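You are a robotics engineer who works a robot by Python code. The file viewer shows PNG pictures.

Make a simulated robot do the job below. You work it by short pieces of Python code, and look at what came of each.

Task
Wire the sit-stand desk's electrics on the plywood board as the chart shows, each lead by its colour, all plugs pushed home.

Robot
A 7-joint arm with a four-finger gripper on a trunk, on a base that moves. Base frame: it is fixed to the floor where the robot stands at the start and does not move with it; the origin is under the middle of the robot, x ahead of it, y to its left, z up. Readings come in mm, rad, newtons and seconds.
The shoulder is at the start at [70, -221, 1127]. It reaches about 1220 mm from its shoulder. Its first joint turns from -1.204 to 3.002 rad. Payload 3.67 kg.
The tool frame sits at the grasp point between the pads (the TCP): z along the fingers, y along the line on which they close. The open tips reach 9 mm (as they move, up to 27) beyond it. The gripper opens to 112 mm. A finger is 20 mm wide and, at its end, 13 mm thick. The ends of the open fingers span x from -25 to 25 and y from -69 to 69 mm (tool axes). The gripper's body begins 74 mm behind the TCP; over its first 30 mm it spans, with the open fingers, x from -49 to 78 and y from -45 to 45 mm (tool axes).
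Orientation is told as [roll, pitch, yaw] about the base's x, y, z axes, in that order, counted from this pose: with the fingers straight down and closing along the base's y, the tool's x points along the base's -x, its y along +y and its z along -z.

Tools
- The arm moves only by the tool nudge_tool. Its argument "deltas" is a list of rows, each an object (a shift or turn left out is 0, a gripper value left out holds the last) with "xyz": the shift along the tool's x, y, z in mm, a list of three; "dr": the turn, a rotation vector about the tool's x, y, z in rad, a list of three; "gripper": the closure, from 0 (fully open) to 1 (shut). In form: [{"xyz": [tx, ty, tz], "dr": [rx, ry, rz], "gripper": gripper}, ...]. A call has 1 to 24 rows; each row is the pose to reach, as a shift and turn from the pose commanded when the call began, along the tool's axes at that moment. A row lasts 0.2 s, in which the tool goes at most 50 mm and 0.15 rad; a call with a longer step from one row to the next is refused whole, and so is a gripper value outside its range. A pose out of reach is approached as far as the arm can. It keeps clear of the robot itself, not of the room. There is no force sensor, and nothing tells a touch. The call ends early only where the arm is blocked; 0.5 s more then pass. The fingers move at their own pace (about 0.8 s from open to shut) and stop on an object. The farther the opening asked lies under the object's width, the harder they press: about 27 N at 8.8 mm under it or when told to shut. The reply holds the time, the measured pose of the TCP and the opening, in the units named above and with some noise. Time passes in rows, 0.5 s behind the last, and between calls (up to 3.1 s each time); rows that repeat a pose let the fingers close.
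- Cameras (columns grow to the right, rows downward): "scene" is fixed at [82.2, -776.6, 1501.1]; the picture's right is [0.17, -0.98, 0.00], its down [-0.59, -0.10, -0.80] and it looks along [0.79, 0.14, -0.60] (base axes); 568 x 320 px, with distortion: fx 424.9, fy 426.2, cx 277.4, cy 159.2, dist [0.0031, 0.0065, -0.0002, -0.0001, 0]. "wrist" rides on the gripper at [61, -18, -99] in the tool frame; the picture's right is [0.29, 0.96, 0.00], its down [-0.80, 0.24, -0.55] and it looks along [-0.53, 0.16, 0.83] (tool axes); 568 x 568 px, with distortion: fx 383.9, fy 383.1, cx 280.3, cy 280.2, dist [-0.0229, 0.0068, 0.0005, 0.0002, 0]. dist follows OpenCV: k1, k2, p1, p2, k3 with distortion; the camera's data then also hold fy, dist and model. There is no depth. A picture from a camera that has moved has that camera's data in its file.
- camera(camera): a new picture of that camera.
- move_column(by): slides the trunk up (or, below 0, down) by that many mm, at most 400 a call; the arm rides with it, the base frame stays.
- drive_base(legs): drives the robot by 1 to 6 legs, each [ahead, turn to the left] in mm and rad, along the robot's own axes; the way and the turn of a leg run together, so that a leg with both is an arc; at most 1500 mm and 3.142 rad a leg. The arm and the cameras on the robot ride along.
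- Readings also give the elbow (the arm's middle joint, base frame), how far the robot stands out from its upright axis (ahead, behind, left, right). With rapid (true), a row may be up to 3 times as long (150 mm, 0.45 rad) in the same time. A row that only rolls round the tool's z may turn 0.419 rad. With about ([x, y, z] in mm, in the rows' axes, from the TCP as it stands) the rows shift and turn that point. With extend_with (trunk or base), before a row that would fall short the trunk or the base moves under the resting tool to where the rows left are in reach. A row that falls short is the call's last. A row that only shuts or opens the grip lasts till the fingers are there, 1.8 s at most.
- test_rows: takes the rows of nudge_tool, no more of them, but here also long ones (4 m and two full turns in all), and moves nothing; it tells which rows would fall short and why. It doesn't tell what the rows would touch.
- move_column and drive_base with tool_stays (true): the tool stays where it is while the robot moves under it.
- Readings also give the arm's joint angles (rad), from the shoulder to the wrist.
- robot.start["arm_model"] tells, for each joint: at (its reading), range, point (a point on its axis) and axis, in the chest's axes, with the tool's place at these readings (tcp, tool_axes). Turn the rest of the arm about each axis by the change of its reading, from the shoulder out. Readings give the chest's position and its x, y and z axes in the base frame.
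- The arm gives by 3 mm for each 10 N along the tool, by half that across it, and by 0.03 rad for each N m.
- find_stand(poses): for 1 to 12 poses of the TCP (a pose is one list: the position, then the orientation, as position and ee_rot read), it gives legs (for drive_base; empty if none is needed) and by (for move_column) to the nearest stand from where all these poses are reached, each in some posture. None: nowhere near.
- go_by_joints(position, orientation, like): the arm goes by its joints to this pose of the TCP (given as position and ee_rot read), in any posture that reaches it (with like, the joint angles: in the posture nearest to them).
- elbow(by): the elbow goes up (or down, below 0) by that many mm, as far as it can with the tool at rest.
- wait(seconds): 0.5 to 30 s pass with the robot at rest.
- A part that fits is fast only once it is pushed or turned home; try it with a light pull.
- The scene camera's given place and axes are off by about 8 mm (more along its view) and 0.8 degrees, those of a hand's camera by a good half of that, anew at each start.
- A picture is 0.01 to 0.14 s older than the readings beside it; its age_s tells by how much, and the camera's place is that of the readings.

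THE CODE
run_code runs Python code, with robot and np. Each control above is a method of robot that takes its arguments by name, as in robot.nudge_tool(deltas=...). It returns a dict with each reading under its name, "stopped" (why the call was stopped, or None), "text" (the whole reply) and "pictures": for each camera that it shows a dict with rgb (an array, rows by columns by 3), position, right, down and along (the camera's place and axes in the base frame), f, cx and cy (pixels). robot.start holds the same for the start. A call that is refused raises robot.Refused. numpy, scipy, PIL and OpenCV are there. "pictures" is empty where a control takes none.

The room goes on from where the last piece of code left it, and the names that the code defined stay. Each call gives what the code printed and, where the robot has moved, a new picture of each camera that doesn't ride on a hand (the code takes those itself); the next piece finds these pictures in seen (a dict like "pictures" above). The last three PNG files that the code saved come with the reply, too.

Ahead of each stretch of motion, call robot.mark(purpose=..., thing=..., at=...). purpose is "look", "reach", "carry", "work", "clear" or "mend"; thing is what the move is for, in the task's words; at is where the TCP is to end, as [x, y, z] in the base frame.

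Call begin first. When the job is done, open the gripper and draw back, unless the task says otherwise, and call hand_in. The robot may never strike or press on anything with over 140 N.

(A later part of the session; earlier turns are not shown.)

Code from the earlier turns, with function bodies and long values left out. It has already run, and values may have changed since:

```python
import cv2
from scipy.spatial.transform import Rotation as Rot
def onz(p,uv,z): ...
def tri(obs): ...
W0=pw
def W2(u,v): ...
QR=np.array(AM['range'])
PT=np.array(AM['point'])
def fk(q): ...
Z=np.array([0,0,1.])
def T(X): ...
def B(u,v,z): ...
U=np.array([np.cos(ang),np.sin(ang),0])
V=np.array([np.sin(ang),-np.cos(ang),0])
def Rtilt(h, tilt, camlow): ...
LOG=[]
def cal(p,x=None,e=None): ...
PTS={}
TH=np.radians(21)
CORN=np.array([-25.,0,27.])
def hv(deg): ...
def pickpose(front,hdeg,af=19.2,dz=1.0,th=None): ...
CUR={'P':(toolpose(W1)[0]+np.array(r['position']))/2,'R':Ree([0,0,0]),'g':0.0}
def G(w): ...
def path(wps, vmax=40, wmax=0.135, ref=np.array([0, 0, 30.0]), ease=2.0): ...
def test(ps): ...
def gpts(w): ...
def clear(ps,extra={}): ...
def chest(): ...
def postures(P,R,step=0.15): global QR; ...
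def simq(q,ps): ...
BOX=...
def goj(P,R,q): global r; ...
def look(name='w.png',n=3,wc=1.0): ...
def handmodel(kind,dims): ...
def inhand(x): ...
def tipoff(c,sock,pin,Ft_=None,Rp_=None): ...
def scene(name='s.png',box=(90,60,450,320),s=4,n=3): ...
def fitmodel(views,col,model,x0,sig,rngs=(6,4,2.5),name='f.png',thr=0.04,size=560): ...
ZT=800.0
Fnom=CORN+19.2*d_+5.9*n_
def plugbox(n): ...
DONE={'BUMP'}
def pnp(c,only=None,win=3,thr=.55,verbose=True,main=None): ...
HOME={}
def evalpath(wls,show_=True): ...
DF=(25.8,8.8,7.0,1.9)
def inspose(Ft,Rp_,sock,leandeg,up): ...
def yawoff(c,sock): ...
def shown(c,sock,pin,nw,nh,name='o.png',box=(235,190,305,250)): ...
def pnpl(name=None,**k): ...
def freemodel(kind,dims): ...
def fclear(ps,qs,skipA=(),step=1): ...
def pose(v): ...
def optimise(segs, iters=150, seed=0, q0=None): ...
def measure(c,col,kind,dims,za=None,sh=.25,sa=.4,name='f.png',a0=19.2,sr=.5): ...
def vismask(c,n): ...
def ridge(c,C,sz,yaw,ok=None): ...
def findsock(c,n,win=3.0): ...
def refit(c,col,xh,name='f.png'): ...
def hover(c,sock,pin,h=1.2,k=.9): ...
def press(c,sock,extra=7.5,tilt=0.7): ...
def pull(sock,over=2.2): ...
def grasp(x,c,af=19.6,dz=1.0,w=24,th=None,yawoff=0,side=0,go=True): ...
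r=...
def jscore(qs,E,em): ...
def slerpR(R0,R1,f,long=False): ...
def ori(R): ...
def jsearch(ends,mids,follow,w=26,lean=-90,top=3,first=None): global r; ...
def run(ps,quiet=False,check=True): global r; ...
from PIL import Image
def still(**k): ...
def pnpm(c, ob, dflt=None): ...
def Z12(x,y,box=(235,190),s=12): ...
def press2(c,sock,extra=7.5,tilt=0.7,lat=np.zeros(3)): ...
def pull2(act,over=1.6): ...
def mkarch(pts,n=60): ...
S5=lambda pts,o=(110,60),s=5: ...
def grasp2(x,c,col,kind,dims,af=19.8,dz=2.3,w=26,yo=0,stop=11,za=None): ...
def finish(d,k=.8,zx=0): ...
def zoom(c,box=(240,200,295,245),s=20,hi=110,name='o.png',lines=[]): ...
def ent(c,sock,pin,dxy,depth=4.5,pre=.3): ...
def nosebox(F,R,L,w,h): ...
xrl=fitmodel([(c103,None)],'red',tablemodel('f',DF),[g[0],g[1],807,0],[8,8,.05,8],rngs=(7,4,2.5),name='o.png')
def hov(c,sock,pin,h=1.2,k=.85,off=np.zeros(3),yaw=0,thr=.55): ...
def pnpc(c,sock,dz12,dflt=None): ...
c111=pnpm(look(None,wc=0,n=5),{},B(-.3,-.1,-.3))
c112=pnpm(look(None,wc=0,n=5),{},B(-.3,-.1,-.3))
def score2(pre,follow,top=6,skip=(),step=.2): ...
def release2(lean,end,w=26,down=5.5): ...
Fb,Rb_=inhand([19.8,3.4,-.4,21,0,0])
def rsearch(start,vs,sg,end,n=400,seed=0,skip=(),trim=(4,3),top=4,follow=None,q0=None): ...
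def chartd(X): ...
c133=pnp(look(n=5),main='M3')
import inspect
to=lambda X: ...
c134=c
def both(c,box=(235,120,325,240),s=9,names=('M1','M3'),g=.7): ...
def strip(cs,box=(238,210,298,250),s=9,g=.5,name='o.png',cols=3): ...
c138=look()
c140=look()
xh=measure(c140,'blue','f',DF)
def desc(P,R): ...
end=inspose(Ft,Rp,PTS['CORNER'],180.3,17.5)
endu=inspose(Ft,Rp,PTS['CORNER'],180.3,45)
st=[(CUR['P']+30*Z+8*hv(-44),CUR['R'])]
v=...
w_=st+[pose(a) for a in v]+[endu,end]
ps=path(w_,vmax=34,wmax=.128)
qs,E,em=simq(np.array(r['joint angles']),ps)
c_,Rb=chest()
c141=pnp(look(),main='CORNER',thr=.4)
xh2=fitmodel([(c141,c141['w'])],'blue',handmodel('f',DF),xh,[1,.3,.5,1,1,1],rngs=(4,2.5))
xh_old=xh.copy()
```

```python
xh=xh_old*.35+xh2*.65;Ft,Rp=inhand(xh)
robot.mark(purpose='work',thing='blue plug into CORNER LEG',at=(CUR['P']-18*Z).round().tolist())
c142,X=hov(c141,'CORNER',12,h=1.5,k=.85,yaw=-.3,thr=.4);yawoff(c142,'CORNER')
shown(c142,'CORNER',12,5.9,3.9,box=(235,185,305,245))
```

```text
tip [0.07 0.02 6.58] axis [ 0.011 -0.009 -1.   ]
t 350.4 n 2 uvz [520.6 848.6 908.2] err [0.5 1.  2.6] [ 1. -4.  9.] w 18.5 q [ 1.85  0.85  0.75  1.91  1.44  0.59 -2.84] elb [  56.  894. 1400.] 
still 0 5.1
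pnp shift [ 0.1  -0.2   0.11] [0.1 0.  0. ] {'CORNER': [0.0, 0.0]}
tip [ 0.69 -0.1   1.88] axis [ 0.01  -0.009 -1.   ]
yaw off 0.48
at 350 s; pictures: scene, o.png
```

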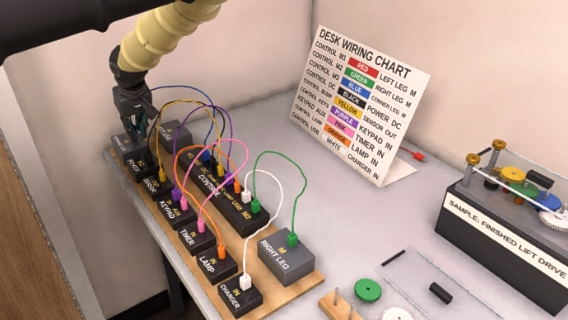

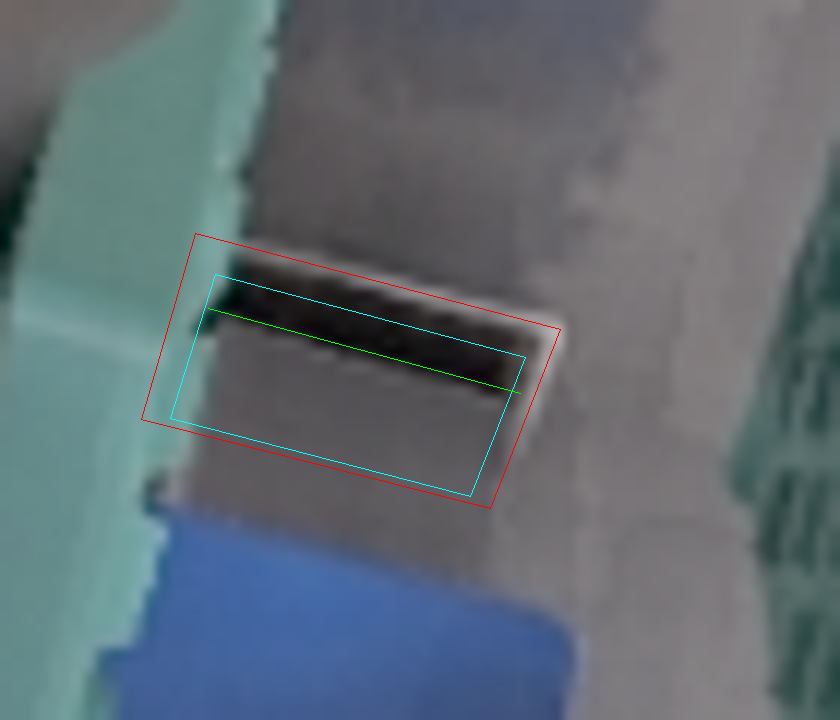

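```python
c143,X2=ent(c142,'CORNER',12,-.85*U+.05*V,depth=5)
shown(c143,'CORNER',12,5.9,3.9,box=(235,185,305,245))
```

```text
tip [ 0.69 -0.1   1.88] axis [ 0.01  -0.009 -1.   ]
t 351.5 n 4 uvz [519.7 848.3 902.9] err [0.4 0.6 4.2] [ 1. -0.  6.] w 18.5 q [ 1.83  0.86  0.77  1.91  1.41  0.59 -2.83] elb [  54.  894. 1391.] 
still 2 6.2
no sockets
tip [-0.3   0.09 -2.86] axis [ 0.015 -0.008 -1.   ]
at 352 s; pictures: scene, o.png
```

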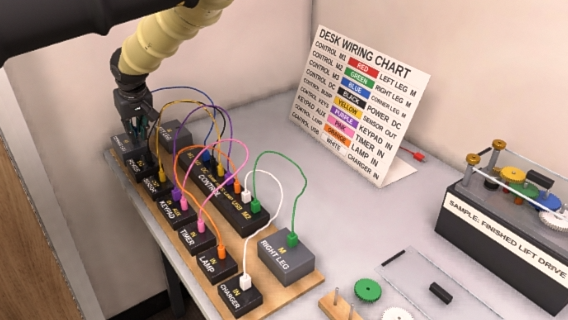

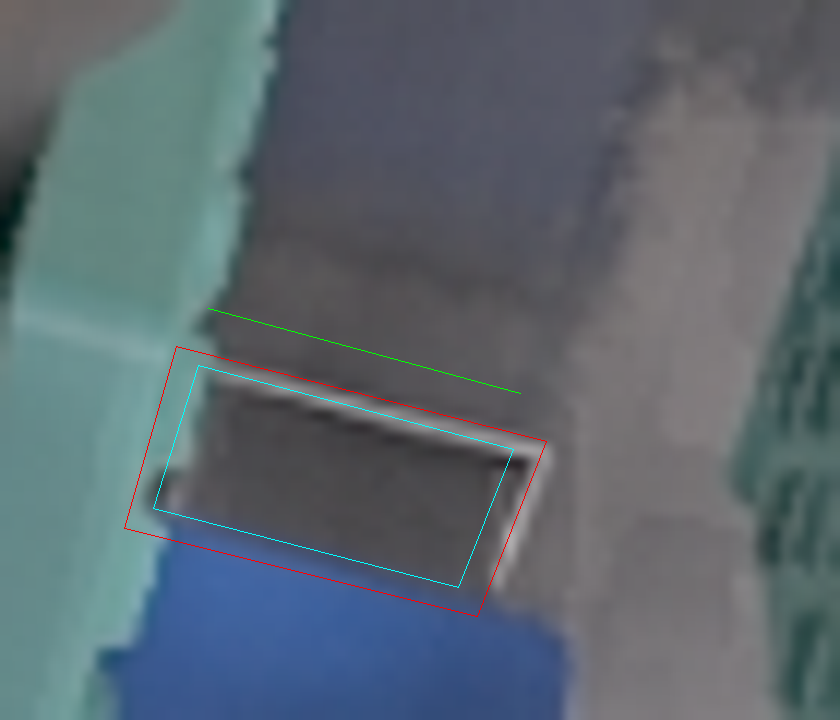

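```python
c143=pnpc(c143,'CORNER',(2,11));tipoff(c143,'CORNER',12)
press2(c143,'CORNER',extra=11.5,tilt=1.0)
still();c144=look('w.png',wc=0);tipoff(c144,'CORNER',0);print(HOME,r['position'])
strip([c111,c112,c144],box=(238,205,298,255))
```

```text
tip [-0.55  0.25 -3.12] axis [ 0.015 -0.008 -1.   ]
tip [-0.72  0.35  8.87] axis [ 0.015 -0.008 -1.   ]
t 352.7 n 5 uvz [520.7 847.7 894.1] err [ 0.8  0.  11.7] [-8. 19.  8.] w 18.5 q [ 1.81  0.84  0.76  1.9   1.38  0.58 -2.81] elb [  57.  895. 1386.] 
still 0 3.0
tip [0.32 0.1  0.99] axis [ 0.016  0.    -1.   ]
{'z': np.float64(893.3673164787245), 'tilt': 1.0, 'act': np.float64(883.5494015081212), 'lat': array([0., 0., 0.])} [966.4, -236.3, 894.1]
at 353 s; pictures: scene, w.png, o.png
```

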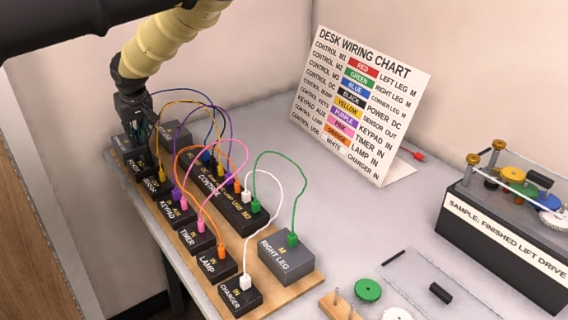

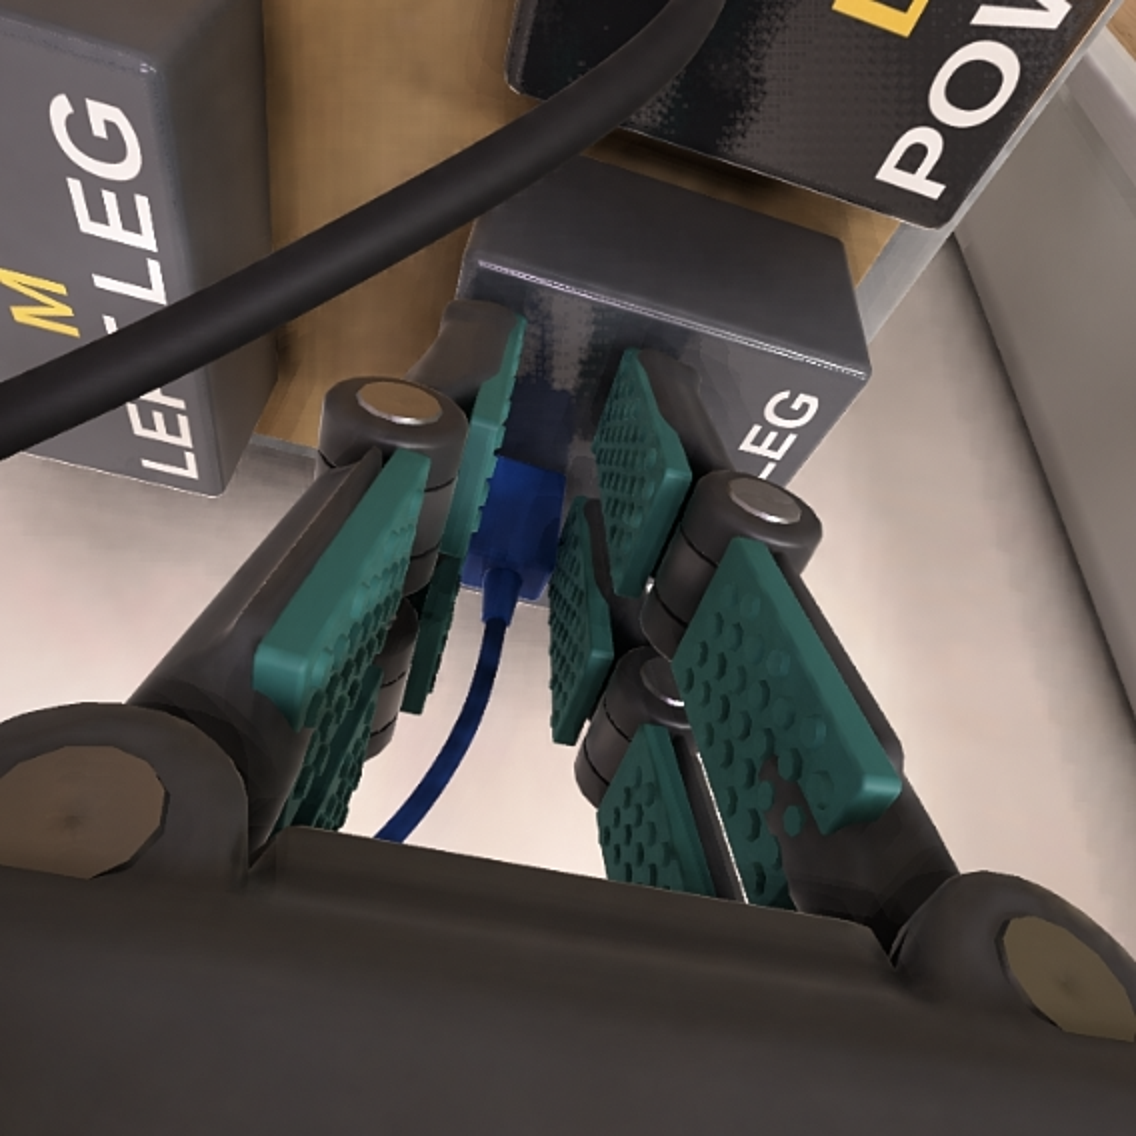

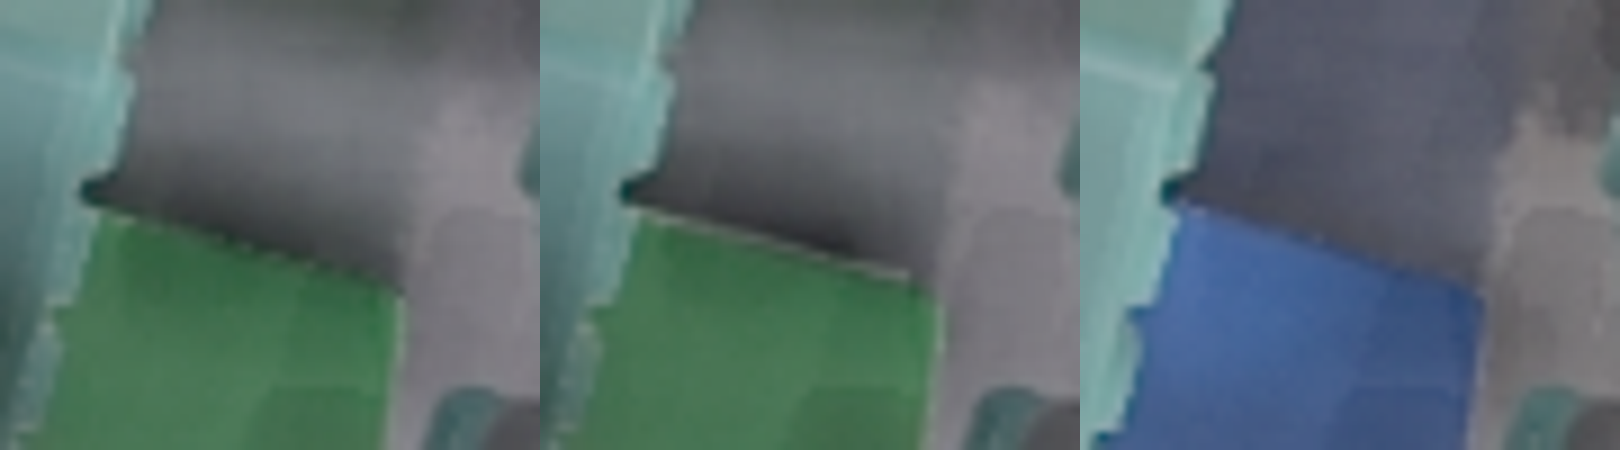

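```python
z0=r['position'][2]
pull2(z0,1.5)
still();c145=look('w.png',wc=0);tipoff(c145,'CORNER',0);print(z0,r['position'])
strip([c144,c145,c112],box=(238,205,298,255))
a=cv2.cvtColor(c144['rgb'],cv2.COLOR_RGB2GRAY).astype('f');b=cv2.cvtColor(c145['rgb'],cv2.COLOR_RGB2GRAY).astype('f')
for bx in [(235,115,435,200),(360,185,420,240),(40,40,110,250)]:
    print(cv2.phaseCorrelate(a[bx[1]:bx[3],bx[0]:bx[2]].copy(),b[bx[1]:bx[3],bx[0]:bx[2]].copy(),cv2.createHanningWindow((bx[2]-bx[0],bx[3]-bx[1]),cv2.CV_32F)))
```

```text
t 353.4 n 2 uvz [521.1 847.8 894.5] err [ 1.8  0.1 -0.6] [-3. -8.  3.] w 18.5 q [ 1.82  0.84  0.76  1.9   1.4   0.59 -2.81] elb [  61.  896. 1389.] 
still 1 5.5
tip [ 0.57 -0.03  0.78] axis [ 0.007 -0.004 -1.   ]
894.1 [966.7, -236.1, 894.5]
((-0.05442536117058694, -0.479856867251776), 0.767244295861986)
((0.010865620944464638, -1.0581626639693908), 0.9607255686653985)
((-0.6073993796079407, -0.15829082743633194), 0.7725636910018607)
at 353 s; pictures: scene, w.png, o.png
```

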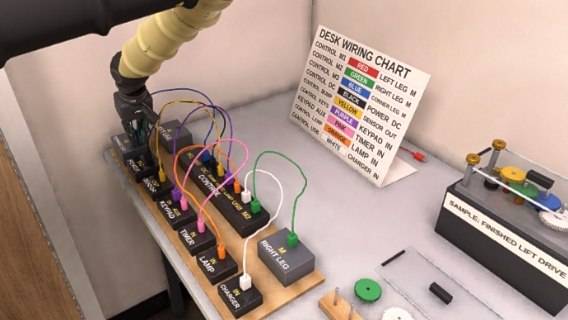

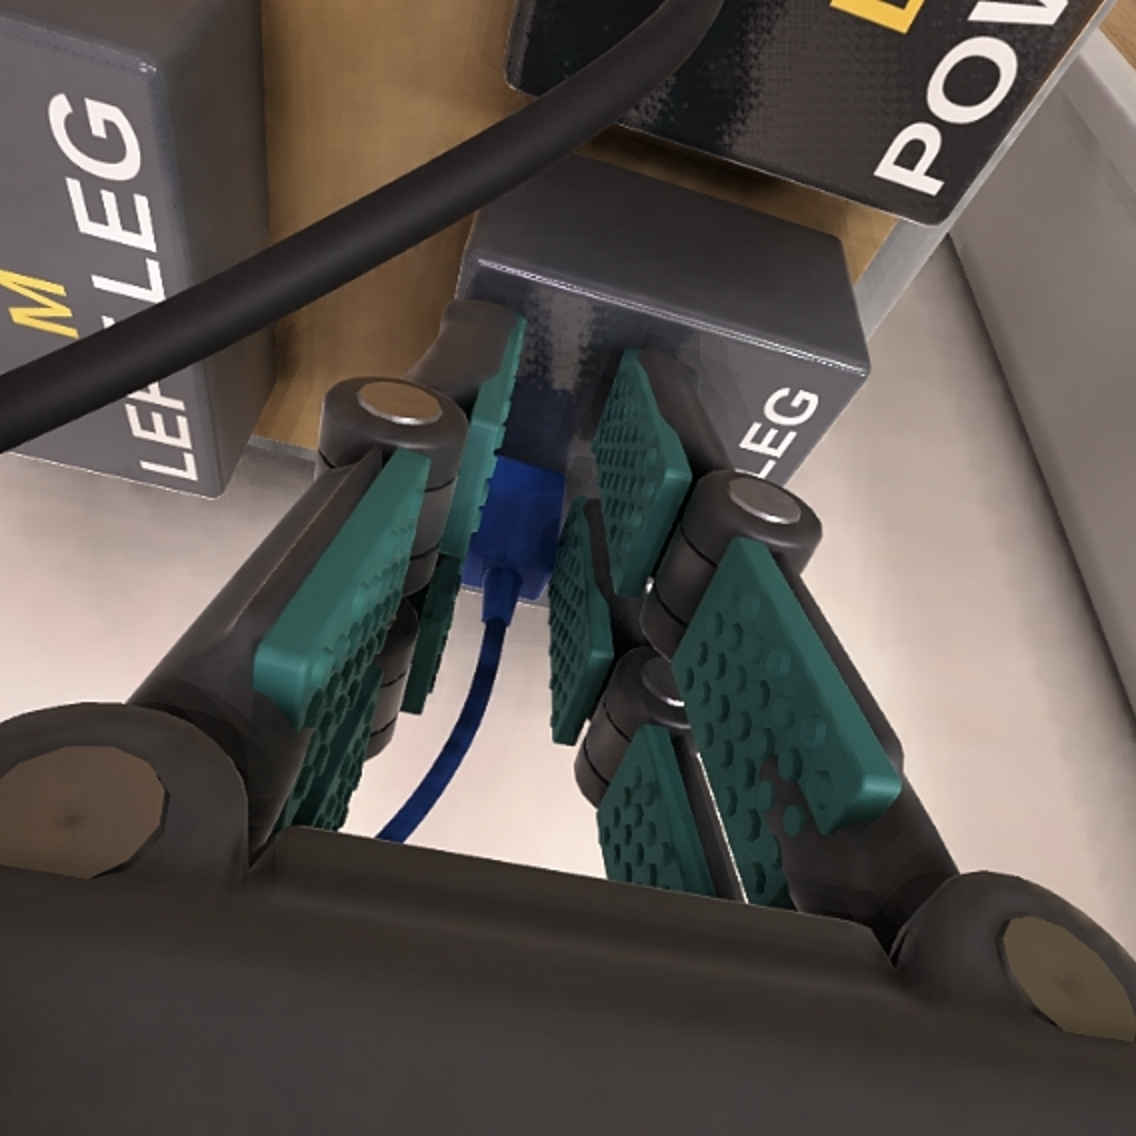

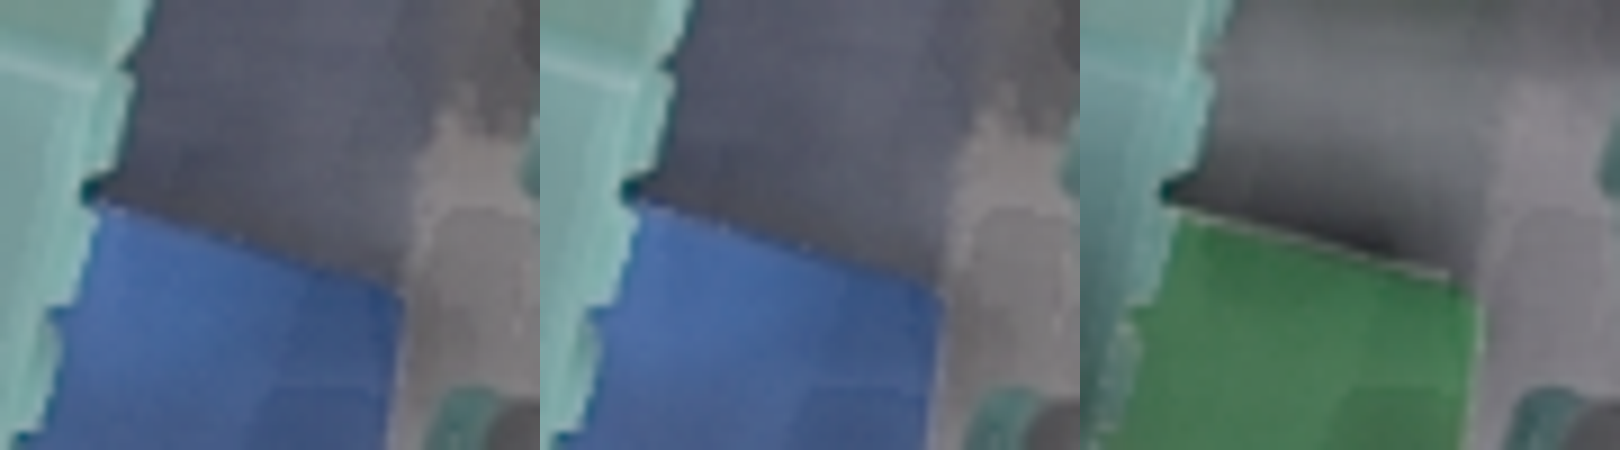

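```python
DONE.add('CORNER');plugbox('CORNER')
print(robot.start['text'][:3000]);print([k for k in robot.start])
print(T(np.array([247.9,4.8,0])),U,V,CORN,Fnom,np.degrees(TH))
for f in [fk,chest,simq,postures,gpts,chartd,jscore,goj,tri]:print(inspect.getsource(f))
print(xrl)
sc=scene('s.png',(370,110,500,200),11,8)
```

```text
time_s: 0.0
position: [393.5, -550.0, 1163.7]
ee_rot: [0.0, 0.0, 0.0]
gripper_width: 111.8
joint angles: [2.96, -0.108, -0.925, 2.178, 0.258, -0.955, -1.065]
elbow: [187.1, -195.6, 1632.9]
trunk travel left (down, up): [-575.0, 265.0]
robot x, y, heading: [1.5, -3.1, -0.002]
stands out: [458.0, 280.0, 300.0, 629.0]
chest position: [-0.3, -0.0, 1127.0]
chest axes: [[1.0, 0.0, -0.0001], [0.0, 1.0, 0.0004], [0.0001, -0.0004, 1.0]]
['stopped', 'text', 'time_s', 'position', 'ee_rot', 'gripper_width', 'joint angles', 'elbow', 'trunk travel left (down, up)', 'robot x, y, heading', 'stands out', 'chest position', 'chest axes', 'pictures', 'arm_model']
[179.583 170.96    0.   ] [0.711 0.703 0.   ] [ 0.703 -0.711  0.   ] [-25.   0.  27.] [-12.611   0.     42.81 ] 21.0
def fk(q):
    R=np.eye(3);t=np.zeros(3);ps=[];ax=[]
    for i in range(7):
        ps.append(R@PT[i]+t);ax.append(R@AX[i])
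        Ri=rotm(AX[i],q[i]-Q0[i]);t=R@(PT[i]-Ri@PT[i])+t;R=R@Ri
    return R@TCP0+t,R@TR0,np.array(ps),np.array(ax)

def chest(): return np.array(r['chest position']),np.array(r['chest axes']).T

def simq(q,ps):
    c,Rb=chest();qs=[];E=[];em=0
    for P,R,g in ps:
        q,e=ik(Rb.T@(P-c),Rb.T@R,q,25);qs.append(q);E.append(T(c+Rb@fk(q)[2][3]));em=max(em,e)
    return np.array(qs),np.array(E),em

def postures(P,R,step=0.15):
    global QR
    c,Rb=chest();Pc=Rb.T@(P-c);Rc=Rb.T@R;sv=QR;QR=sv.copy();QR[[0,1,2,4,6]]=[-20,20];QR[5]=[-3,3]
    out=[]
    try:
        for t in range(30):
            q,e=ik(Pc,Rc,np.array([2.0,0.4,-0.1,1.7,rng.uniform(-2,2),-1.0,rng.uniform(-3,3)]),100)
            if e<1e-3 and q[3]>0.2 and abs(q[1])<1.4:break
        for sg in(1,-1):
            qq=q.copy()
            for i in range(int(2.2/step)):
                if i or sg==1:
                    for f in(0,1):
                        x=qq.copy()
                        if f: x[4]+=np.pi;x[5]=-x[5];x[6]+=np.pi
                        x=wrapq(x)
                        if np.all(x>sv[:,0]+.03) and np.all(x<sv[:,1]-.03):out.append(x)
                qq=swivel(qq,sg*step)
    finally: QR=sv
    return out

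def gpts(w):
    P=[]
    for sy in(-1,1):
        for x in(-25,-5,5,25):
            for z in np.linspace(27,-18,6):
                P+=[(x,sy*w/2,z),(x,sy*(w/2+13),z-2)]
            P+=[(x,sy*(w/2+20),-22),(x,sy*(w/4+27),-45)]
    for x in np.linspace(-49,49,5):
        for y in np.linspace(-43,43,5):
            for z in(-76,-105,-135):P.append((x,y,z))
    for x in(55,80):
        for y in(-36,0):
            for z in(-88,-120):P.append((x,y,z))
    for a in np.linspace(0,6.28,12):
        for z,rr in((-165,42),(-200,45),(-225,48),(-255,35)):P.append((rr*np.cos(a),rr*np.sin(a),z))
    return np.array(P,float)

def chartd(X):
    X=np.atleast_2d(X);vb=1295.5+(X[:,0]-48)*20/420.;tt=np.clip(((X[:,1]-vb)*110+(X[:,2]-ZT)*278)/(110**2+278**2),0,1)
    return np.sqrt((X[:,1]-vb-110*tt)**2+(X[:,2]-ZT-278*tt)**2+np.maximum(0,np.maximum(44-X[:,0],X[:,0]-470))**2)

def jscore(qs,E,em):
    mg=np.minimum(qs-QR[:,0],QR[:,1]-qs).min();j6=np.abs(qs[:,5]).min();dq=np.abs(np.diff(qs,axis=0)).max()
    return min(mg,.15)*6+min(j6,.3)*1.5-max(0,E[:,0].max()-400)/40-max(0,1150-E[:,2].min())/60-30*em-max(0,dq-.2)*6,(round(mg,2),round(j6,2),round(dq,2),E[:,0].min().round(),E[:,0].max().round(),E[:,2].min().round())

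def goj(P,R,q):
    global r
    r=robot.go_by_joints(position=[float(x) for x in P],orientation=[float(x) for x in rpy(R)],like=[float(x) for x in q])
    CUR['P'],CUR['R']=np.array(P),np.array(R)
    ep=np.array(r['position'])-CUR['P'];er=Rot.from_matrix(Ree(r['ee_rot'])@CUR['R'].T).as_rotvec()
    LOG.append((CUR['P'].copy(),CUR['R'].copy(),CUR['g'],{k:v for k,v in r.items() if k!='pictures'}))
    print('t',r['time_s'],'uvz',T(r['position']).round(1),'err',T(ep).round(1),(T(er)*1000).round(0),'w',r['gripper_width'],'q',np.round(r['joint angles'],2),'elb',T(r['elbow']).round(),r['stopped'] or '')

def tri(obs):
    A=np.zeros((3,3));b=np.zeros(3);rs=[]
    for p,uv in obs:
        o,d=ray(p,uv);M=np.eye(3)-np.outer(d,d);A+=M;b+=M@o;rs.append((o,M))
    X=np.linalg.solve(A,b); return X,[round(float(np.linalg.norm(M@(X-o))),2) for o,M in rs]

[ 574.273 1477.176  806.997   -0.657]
at 353 s; pictures: s.png
```

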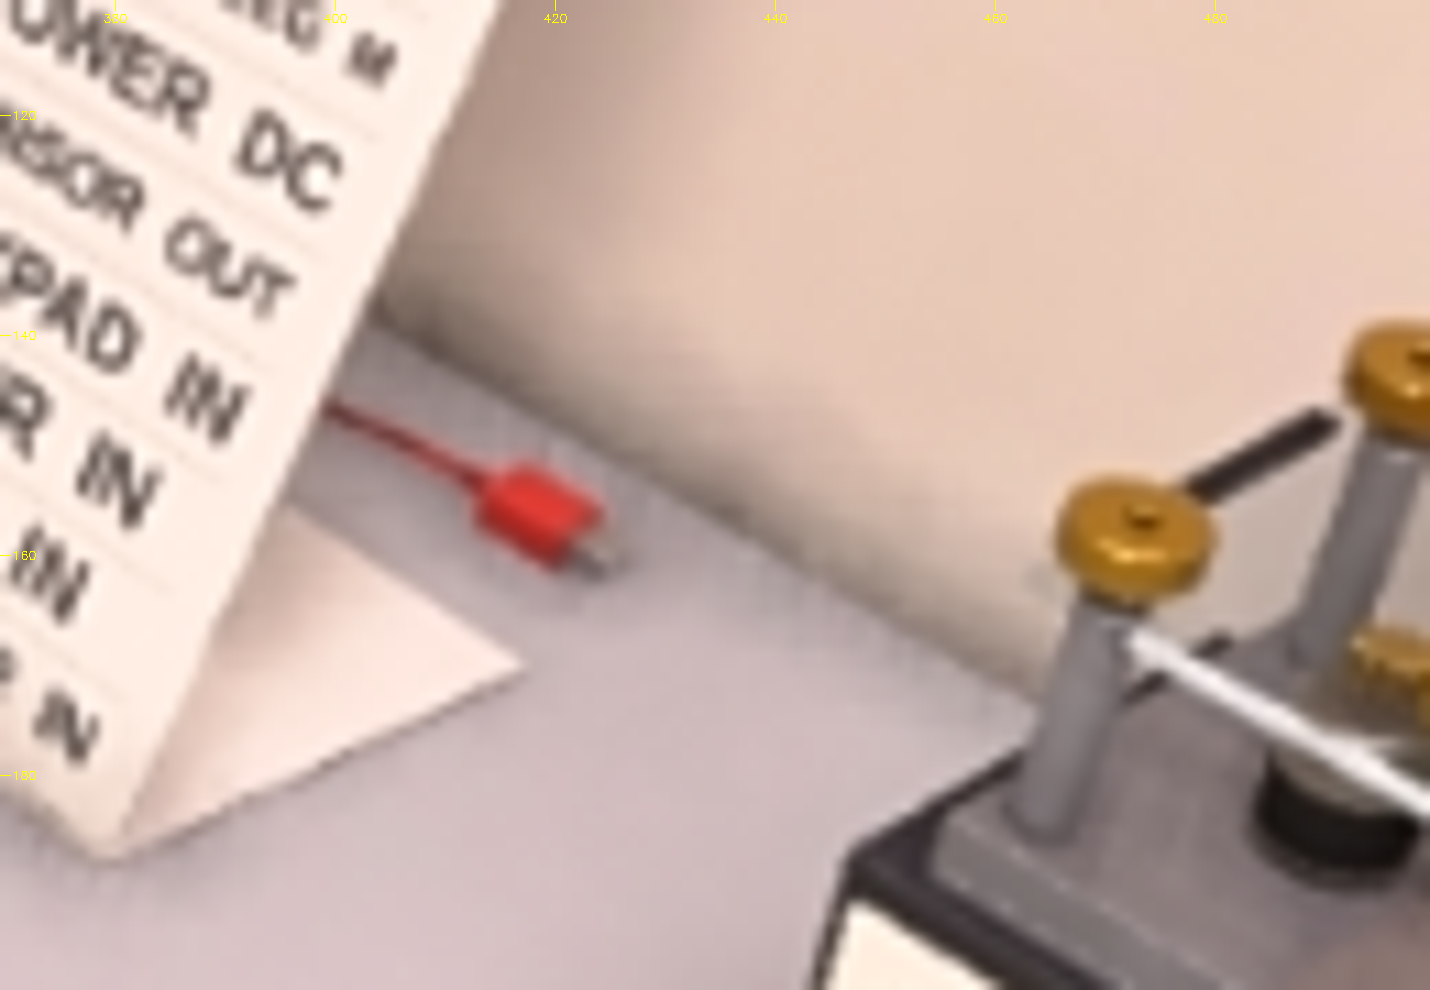

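```python
def sp(x,y):return (370+(x+.5)/11-.5,110+(y+.5)/11-.5)
for n,p,z in [('front',(574,535),807),('rear',(500,497),807),('nose',(606,562),807),('cable',(330,408),803),('foot',(524,663),802),('chartBR',(108,858),800),('foot2',(290,508),802),('wall1',(380,318),800),('wall2',(1020,700),800)]:
    print(n,T(onz(sc,sp(*p),z)).round(1))
for c,pts in((c138,{'sFL':(748,372),'sBL':(572,205),'sFR':(1035,258),'wall':(400,66),'wall2':(600,55)}),(c140,{'sFL':(808,245),'sBL':(594,68),'sFR':(1083,150),'chartBR':(352,372)})):
    for n,p in pts.items():print(n,T(onz(c,W2(*p),800)).round(1))
sc2=scene('s.png',(280,10,568,320),4,6)
print('top corner of box',tri([(c138,W2(957,22)),(sc,sp(852,850))]),T(tri([(c138,W2(957,22)),(sc,sp(852,850))])[0]))
q=np.array(r['joint angles']);P_,R_,pj,ax=fk(q);print(pj.round(1),P_.round(1))
print(np.linalg.norm(pj[3]-pj[1]),np.linalg.norm(pj[5]-pj[3]),np.linalg.norm(P_-pj[5]))
for e in(.035,.2,.3,.4,.6):
    qq=q.copy();qq[3]=e;pj=fk(qq)[2];print(e,np.linalg.norm(pj[5]-pj[1]))
c_,Rb=chest();print(T(c_+Rb@pj[1]),T(c_+Rb@pj[0]))
```

```text
front [  63.9 1477.5  807. ]
rear [  85.6 1475.4  807. ]
nose [  51.7 1474.8  807. ]
cable [ 141.6 1476.1  803. ]
foot [  40.1 1431.5  802. ]
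chartBR [  48.8 1297.2  800. ]
foot2 [ 117.8 1434.6  802. ]
wall1 [ 165.7 1523.7  800. ]
wall2 [ -37.9 1519.1  800. ]
sFL [-127.2 1287.4  800. ]
sBL [-124.2 1402.4  800. ]
sFR [-396. 1286.  800.]
wall [-107.8 1522.8  800. ]
wall2 [-241.9 1522.9  800. ]
sFL [-127.  1286.3  800. ]
sBL [-126.5 1403.7  800. ]
sFR [-396.9 1286.2  800. ]
chartBR [  49.9 1295.3  800. ]
top corner of box (array([  815.276, -1006.61 ,   927.566]), [1.17, 1.17]) [-128.546 1288.958  927.566]
[[  69.9 -135.7    0.1]
 [  70.  -221.1    0.2]
 [ 170.6 -337.5   25.7]
 [ 430.  -592.6   64.3]
 [ 526.6 -509.2  -28.7]
 [ 667.6 -288.6 -223.7]
 [ 681.  -275.2 -275.4]] [ 721.8 -234.8 -431.6]
521.3071617584515 481.4136736511158 221.50010397146832
0.035 1001.1674620705967
0.2 1002.3617016300341
0.3 999.7708947498334
0.4 994.6851861867798
0.6 977.0863944934817
[  66.809  378.635 1326.221] [ 126.958  318.01  1326.236]
at 353 s; pictures: s.png
```

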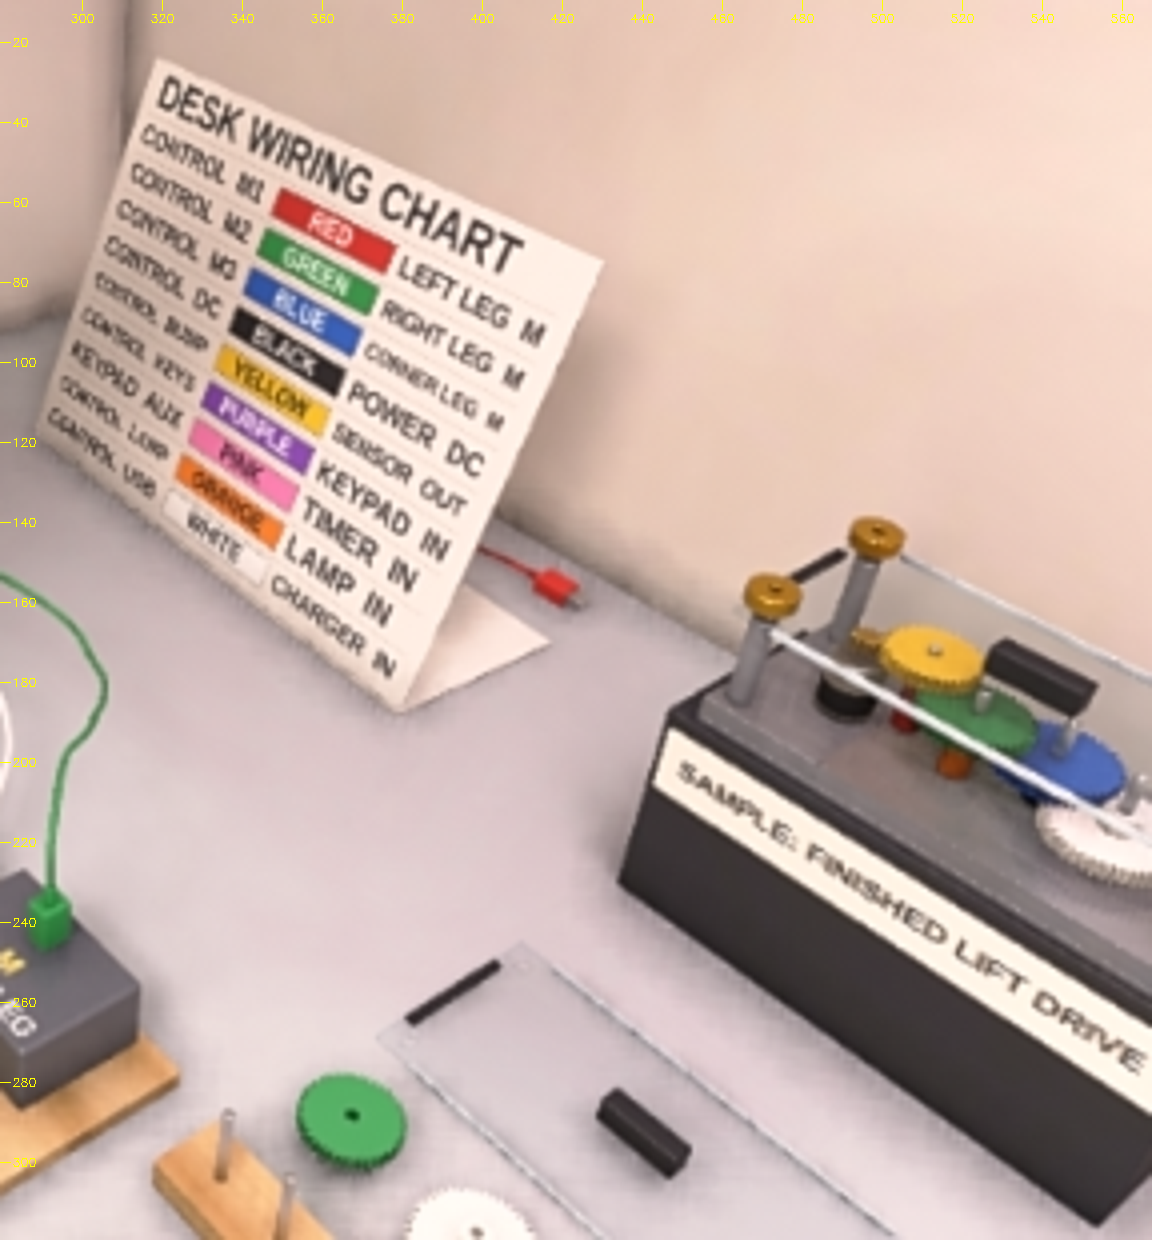

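```python
p0=robot.start['pictures'];print(p0.keys())
if 'wrist' in p0: Image.fromarray(p0['wrist']['rgb']).resize((1136,1136),Image.BICUBIC).save('w.png')
Image.fromarray(p0['scene']['rgb']).resize((1136,640),Image.BICUBIC).save('s.png')
for L in LOG[:8]:print(L[3]['text'][:700].replace('\n',' | '));print()
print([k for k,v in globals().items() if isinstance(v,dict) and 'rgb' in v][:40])
```

```text
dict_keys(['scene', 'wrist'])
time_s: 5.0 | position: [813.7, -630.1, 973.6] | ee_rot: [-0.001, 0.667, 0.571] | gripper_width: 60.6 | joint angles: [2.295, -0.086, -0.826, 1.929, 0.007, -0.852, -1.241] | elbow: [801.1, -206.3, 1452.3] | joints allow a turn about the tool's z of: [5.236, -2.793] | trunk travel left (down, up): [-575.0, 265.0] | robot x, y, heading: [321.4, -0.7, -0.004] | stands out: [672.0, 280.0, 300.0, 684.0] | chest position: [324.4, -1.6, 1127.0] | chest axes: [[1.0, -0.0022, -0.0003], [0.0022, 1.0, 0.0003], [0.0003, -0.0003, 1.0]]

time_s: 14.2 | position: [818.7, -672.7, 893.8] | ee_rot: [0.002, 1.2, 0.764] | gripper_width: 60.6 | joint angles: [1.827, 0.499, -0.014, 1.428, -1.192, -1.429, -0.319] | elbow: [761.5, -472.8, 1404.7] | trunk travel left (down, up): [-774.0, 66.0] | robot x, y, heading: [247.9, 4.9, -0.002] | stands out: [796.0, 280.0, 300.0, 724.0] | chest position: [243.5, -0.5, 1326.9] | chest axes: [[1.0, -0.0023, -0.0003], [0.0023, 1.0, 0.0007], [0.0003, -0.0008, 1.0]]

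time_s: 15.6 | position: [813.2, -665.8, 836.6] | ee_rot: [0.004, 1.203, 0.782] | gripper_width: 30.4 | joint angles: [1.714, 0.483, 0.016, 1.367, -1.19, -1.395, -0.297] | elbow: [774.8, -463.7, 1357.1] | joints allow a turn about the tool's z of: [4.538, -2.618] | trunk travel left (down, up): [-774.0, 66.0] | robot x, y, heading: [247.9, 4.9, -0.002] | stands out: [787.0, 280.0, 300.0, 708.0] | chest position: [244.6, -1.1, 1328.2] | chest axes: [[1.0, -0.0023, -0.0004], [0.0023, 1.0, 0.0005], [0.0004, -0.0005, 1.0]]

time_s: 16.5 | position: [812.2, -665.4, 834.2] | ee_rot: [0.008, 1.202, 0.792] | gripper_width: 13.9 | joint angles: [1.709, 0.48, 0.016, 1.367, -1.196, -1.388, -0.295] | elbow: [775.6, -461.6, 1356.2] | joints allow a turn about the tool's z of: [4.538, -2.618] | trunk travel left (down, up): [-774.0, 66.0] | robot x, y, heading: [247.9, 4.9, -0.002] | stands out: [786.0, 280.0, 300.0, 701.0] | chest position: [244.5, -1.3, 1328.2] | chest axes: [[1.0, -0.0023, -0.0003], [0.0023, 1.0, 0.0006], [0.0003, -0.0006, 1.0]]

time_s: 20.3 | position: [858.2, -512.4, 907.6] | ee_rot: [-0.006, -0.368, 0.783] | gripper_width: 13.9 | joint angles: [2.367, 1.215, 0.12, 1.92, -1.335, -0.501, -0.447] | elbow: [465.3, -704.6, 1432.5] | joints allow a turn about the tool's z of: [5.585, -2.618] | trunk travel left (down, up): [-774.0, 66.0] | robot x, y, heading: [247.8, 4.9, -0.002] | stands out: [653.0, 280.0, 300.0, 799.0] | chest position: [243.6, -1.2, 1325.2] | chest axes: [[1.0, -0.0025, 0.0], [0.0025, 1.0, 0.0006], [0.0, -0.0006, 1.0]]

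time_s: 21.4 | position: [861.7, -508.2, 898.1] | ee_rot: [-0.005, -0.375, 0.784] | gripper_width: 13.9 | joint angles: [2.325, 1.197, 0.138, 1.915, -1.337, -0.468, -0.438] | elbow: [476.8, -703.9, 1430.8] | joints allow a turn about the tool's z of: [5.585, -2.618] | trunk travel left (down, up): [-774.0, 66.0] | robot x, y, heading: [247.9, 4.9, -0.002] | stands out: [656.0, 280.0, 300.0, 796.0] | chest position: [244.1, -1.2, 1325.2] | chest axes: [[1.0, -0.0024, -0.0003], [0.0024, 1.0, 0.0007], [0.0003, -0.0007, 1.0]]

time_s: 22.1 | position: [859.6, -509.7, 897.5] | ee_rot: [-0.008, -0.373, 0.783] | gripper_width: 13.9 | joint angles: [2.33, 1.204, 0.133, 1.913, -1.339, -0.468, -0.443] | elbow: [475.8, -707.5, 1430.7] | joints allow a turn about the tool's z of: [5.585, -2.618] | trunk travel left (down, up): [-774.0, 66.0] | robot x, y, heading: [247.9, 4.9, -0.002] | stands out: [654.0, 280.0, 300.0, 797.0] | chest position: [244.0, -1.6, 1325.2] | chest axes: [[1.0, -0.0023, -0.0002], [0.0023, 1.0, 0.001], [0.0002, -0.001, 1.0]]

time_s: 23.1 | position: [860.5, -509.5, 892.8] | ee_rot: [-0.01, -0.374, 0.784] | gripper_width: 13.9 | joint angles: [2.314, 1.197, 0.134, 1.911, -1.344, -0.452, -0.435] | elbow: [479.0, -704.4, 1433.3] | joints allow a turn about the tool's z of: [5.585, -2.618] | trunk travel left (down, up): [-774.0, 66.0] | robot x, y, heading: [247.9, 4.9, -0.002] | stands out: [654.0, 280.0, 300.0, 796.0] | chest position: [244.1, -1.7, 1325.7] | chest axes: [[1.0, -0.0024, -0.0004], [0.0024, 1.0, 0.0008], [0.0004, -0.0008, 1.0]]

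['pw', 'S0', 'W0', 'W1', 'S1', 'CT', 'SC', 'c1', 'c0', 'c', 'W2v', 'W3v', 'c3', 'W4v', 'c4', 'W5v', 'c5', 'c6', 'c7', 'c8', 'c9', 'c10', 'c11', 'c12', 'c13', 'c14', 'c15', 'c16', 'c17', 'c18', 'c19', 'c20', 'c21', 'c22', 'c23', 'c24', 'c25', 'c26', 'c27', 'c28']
at 353 s; pictures: w.png, s.png
```

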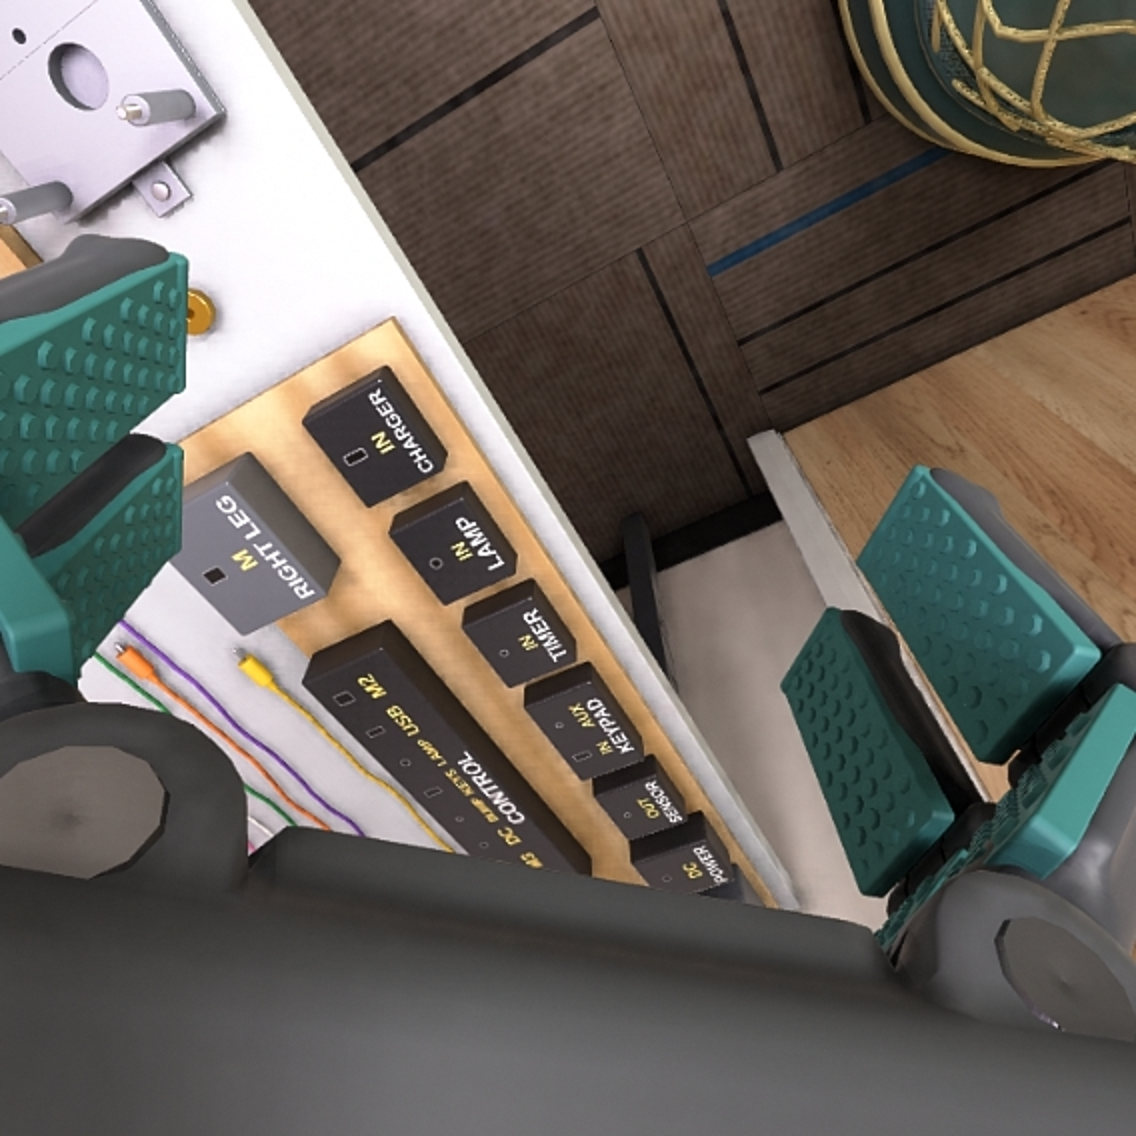

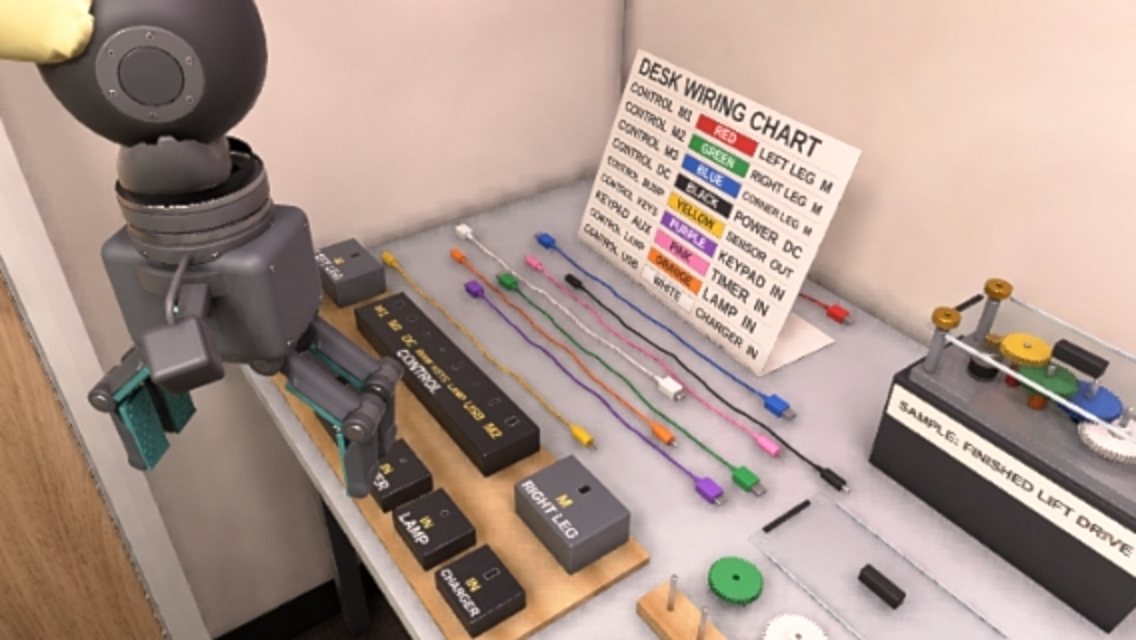

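```python
w0=p0['wrist'];c0_=cal(w0) if False else None
try:
    cc=W0 if 'position' in W0 else None
    for p in[(900,375),(1136,272),(750,437),(778,430),(1000,160),(850,30)]:print(p,T(onz(cc,W2(*p),0)).round())
except Exception as e:print(e)
r_true=r
def stand(d,turn,col):
    o=dict(r_true);c=np.array(o['chest position']);A=np.array(o['chest axes']).T
    ch=d if abs(turn)<1e-6 else 2*d/turn*np.sin(turn/2);Rz=Rot.from_rotvec([0,0,turn]).as_matrix()
    o['chest position']=(c+ch*np.array([np.cos(turn/2),np.sin(turn/2),0])+col*Z).tolist();o['chest axes']=(Rz@A).T.tolist();return o
def revpose(u,v,h,tilt,dz):
    R=Rtilt(hv(h),tilt,False);return B(u,v,ZT+dz)-R@CORN,R
BOX['sample']=(-500,-125,1285,1405,930);BOX['posts']=(-500,-132,1295,1400,1003);BOX['wallB']=(-900,900,1521,2000,3000)
gR=revpose(74,1476,13,40,2.3);clear([(gR[0],gR[1],G(30))]);print('chart',chartd(T(gR[0]+gpts(30)@gR[1].T)).min(),'wrist',T(gR[0]-221.5*gR[1][:,2]))
keys={'gR':gR,'down':revpose(405,1152,183,40,2.3),'regrip':pickpose(B(418,1150,0),-10,20,2.3),'M1':inspose(Fb,Rb_,PTS['M1'],.3,0),'L':pickpose(B(45,1215,0),146,20,2.3),'LLEG':inspose(Fb,Rb_,PTS['LLEG'],180.3,0)}
for S in[(160,0,-200),(190,-.25,-120),(240,-.5,-60),(290,-.7,0)]:
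    r=stand(*S);c_,Rb=chest();sh=c_+Rb@PT[1];print(S,'centre',T(c_).round(),'shoulder',T(sh).round())
    for n,(P,R) in keys.items():
        d=np.linalg.norm(P-221.5*R[:,2]-sh)
        if d>999:print('  ',n,'too far',d);continue
        qs=np.array(postures(P,R,.25))
        if len(qs)==0:print('  ',n,'none');continue
        E=np.array([T(c_+Rb@fk(q)[2][3]) for q in qs]);mg=np.minimum(qs-QR[:,0],QR[:,1]-qs).min(1);ok=(E[:,0]<430)&(E[:,2]>1100)
        if ok.any():
            k=np.argmax(np.where(ok,np.minimum(mg,.5)+E[:,2]/2000,-9));print('  ',n,round(d),ok.sum(),qs[k].round(2),E[k].round())
        else:print('  ',n,round(d),'no good elbow')
r=r_true
```

```text
(900, 375) [513. 341.  -0.]
(1136, 272) [518. -39.   0.]
(750, 437) [502. 609.   0.]
(778, 430) [513. 560.   0.]
(1000, 160) [252. 124.   0.]
(850, 30) [ -7. 276.   0.]
rows 1 clear {'table': (2.3, 0), 'wallB': (5.2, 0), 'posts': (36.3, 0)}
chart 55.802741820571825 wrist [ -62.979 1444.376 1008.732]
(160, 0, -200) centre [ 287.  285. 1126.] shoulder [ 180.  491. 1126.]
   gR 991 16 [ 1.77  1.03 -0.15  0.45 -2.43  1.31 -1.82] [  50.  996. 1141.]
   down 770 6 [ 2.18  0.32 -0.08  1.54 -0.76 -1.18 -0.51] [ 366.  908. 1378.]
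   regrip 732 16 [ 2.25  0.72 -0.42  1.65  1.21 -1.26  0.44] [ 157.  966. 1339.]
   M1 581 9 [ 2.48  0.07 -0.18  2.05 -0.4  -0.68  2.52] [ 395.  768. 1513.]
   L 628 13 [ 2.24  0.52 -0.43  1.94 -1.95 -1.08 -0.19] [ 251.  943. 1376.]
   LLEG 536 11 [ 2.57  0.21 -0.25  2.16  0.98 -0.35 -2.02] [ 316.  788. 1533.]
(190, -0.25, -120) centre [ 290.  322. 1206.] shoulder [ 136.  495. 1206.]
   gR 990 23 [ 1.6   0.74 -0.05  0.47  0.78 -1.23  1.28] [  31. 1005. 1182.]
   down 805 12 [ 1.98  0.19  0.26  1.43 -0.94 -1.27 -0.36] [ 308.  957. 1375.]
   regrip 757 17 [ 1.96  0.42 -0.21  1.58  1.37 -1.3   0.36] [ 181.  993. 1353.]
   M1 614 8 [ 2.26  0.19  0.3   1.97  2.21  0.84 -0.11] [ 276.  898. 1506.]
   L 662 5 [ 2.    0.25 -0.2   1.85 -1.88 -1.08 -0.12] [ 261.  969. 1383.]
   LLEG 564 11 [ 2.36  0.15  0.11  2.1   1.   -0.16 -2.05] [ 273.  866. 1545.]
(240, -0.5, -60) centre [ 295.  376. 1266.] shoulder [ 103.  506. 1266.]
   gR 987 20 [ 1.54  0.44 -0.09  0.5   0.89 -1.17  1.23] [  22. 1019. 1217.]
   down 830 13 [ 1.75  0.1   0.67  1.34 -1.25 -1.47 -0.21] [ 221. 1010. 1332.]
   regrip 775 16 [ 1.83  0.2  -0.02  1.52  1.37 -1.22  0.32] [ 148. 1017. 1362.]
   M1 640 11 [2.   0.14 0.68 1.91 1.9  1.06 0.12] [ 193.  984. 1454.]
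   L 687 4 [ 1.87  0.2   0.13  1.78 -1.99 -1.34 -0.17] [ 148. 1013. 1381.]
   LLEG 587 13 [ 2.09  0.22  0.56  2.04 -1.59 -0.24  0.37] [ 145.  974. 1492.]
(290, -0.7, 0) centre [ 294.  429. 1326.] shoulder [  80.  519. 1326.]
   gR 989 26 [ 1.47  0.22 -0.07  0.48  0.9  -1.11  1.21] [   9. 1028. 1239.]
   down 853 8 [ 1.59 -0.08  0.82  1.25 -1.4  -1.56 -0.16] [ 194. 1027. 1310.]
   regrip 795 14 [ 1.68  0.18  0.31  1.46  1.13 -0.97  0.37] [  41. 1038. 1350.]
   M1 665 10 [1.59 0.13 1.07 1.84 1.54 1.44 0.23] [  89. 1040. 1318.]
   L 715 2 [ 1.75 -0.04  0.19  1.7  -1.97 -1.35 -0.13] [ 151. 1032. 1384.]
   LLEG 610 12 [ 1.83  0.14  0.81  1.98 -1.84 -0.47  0.47] [  81. 1029. 1432.]
at 353 s; pictures: none, as the robot has not moved
```

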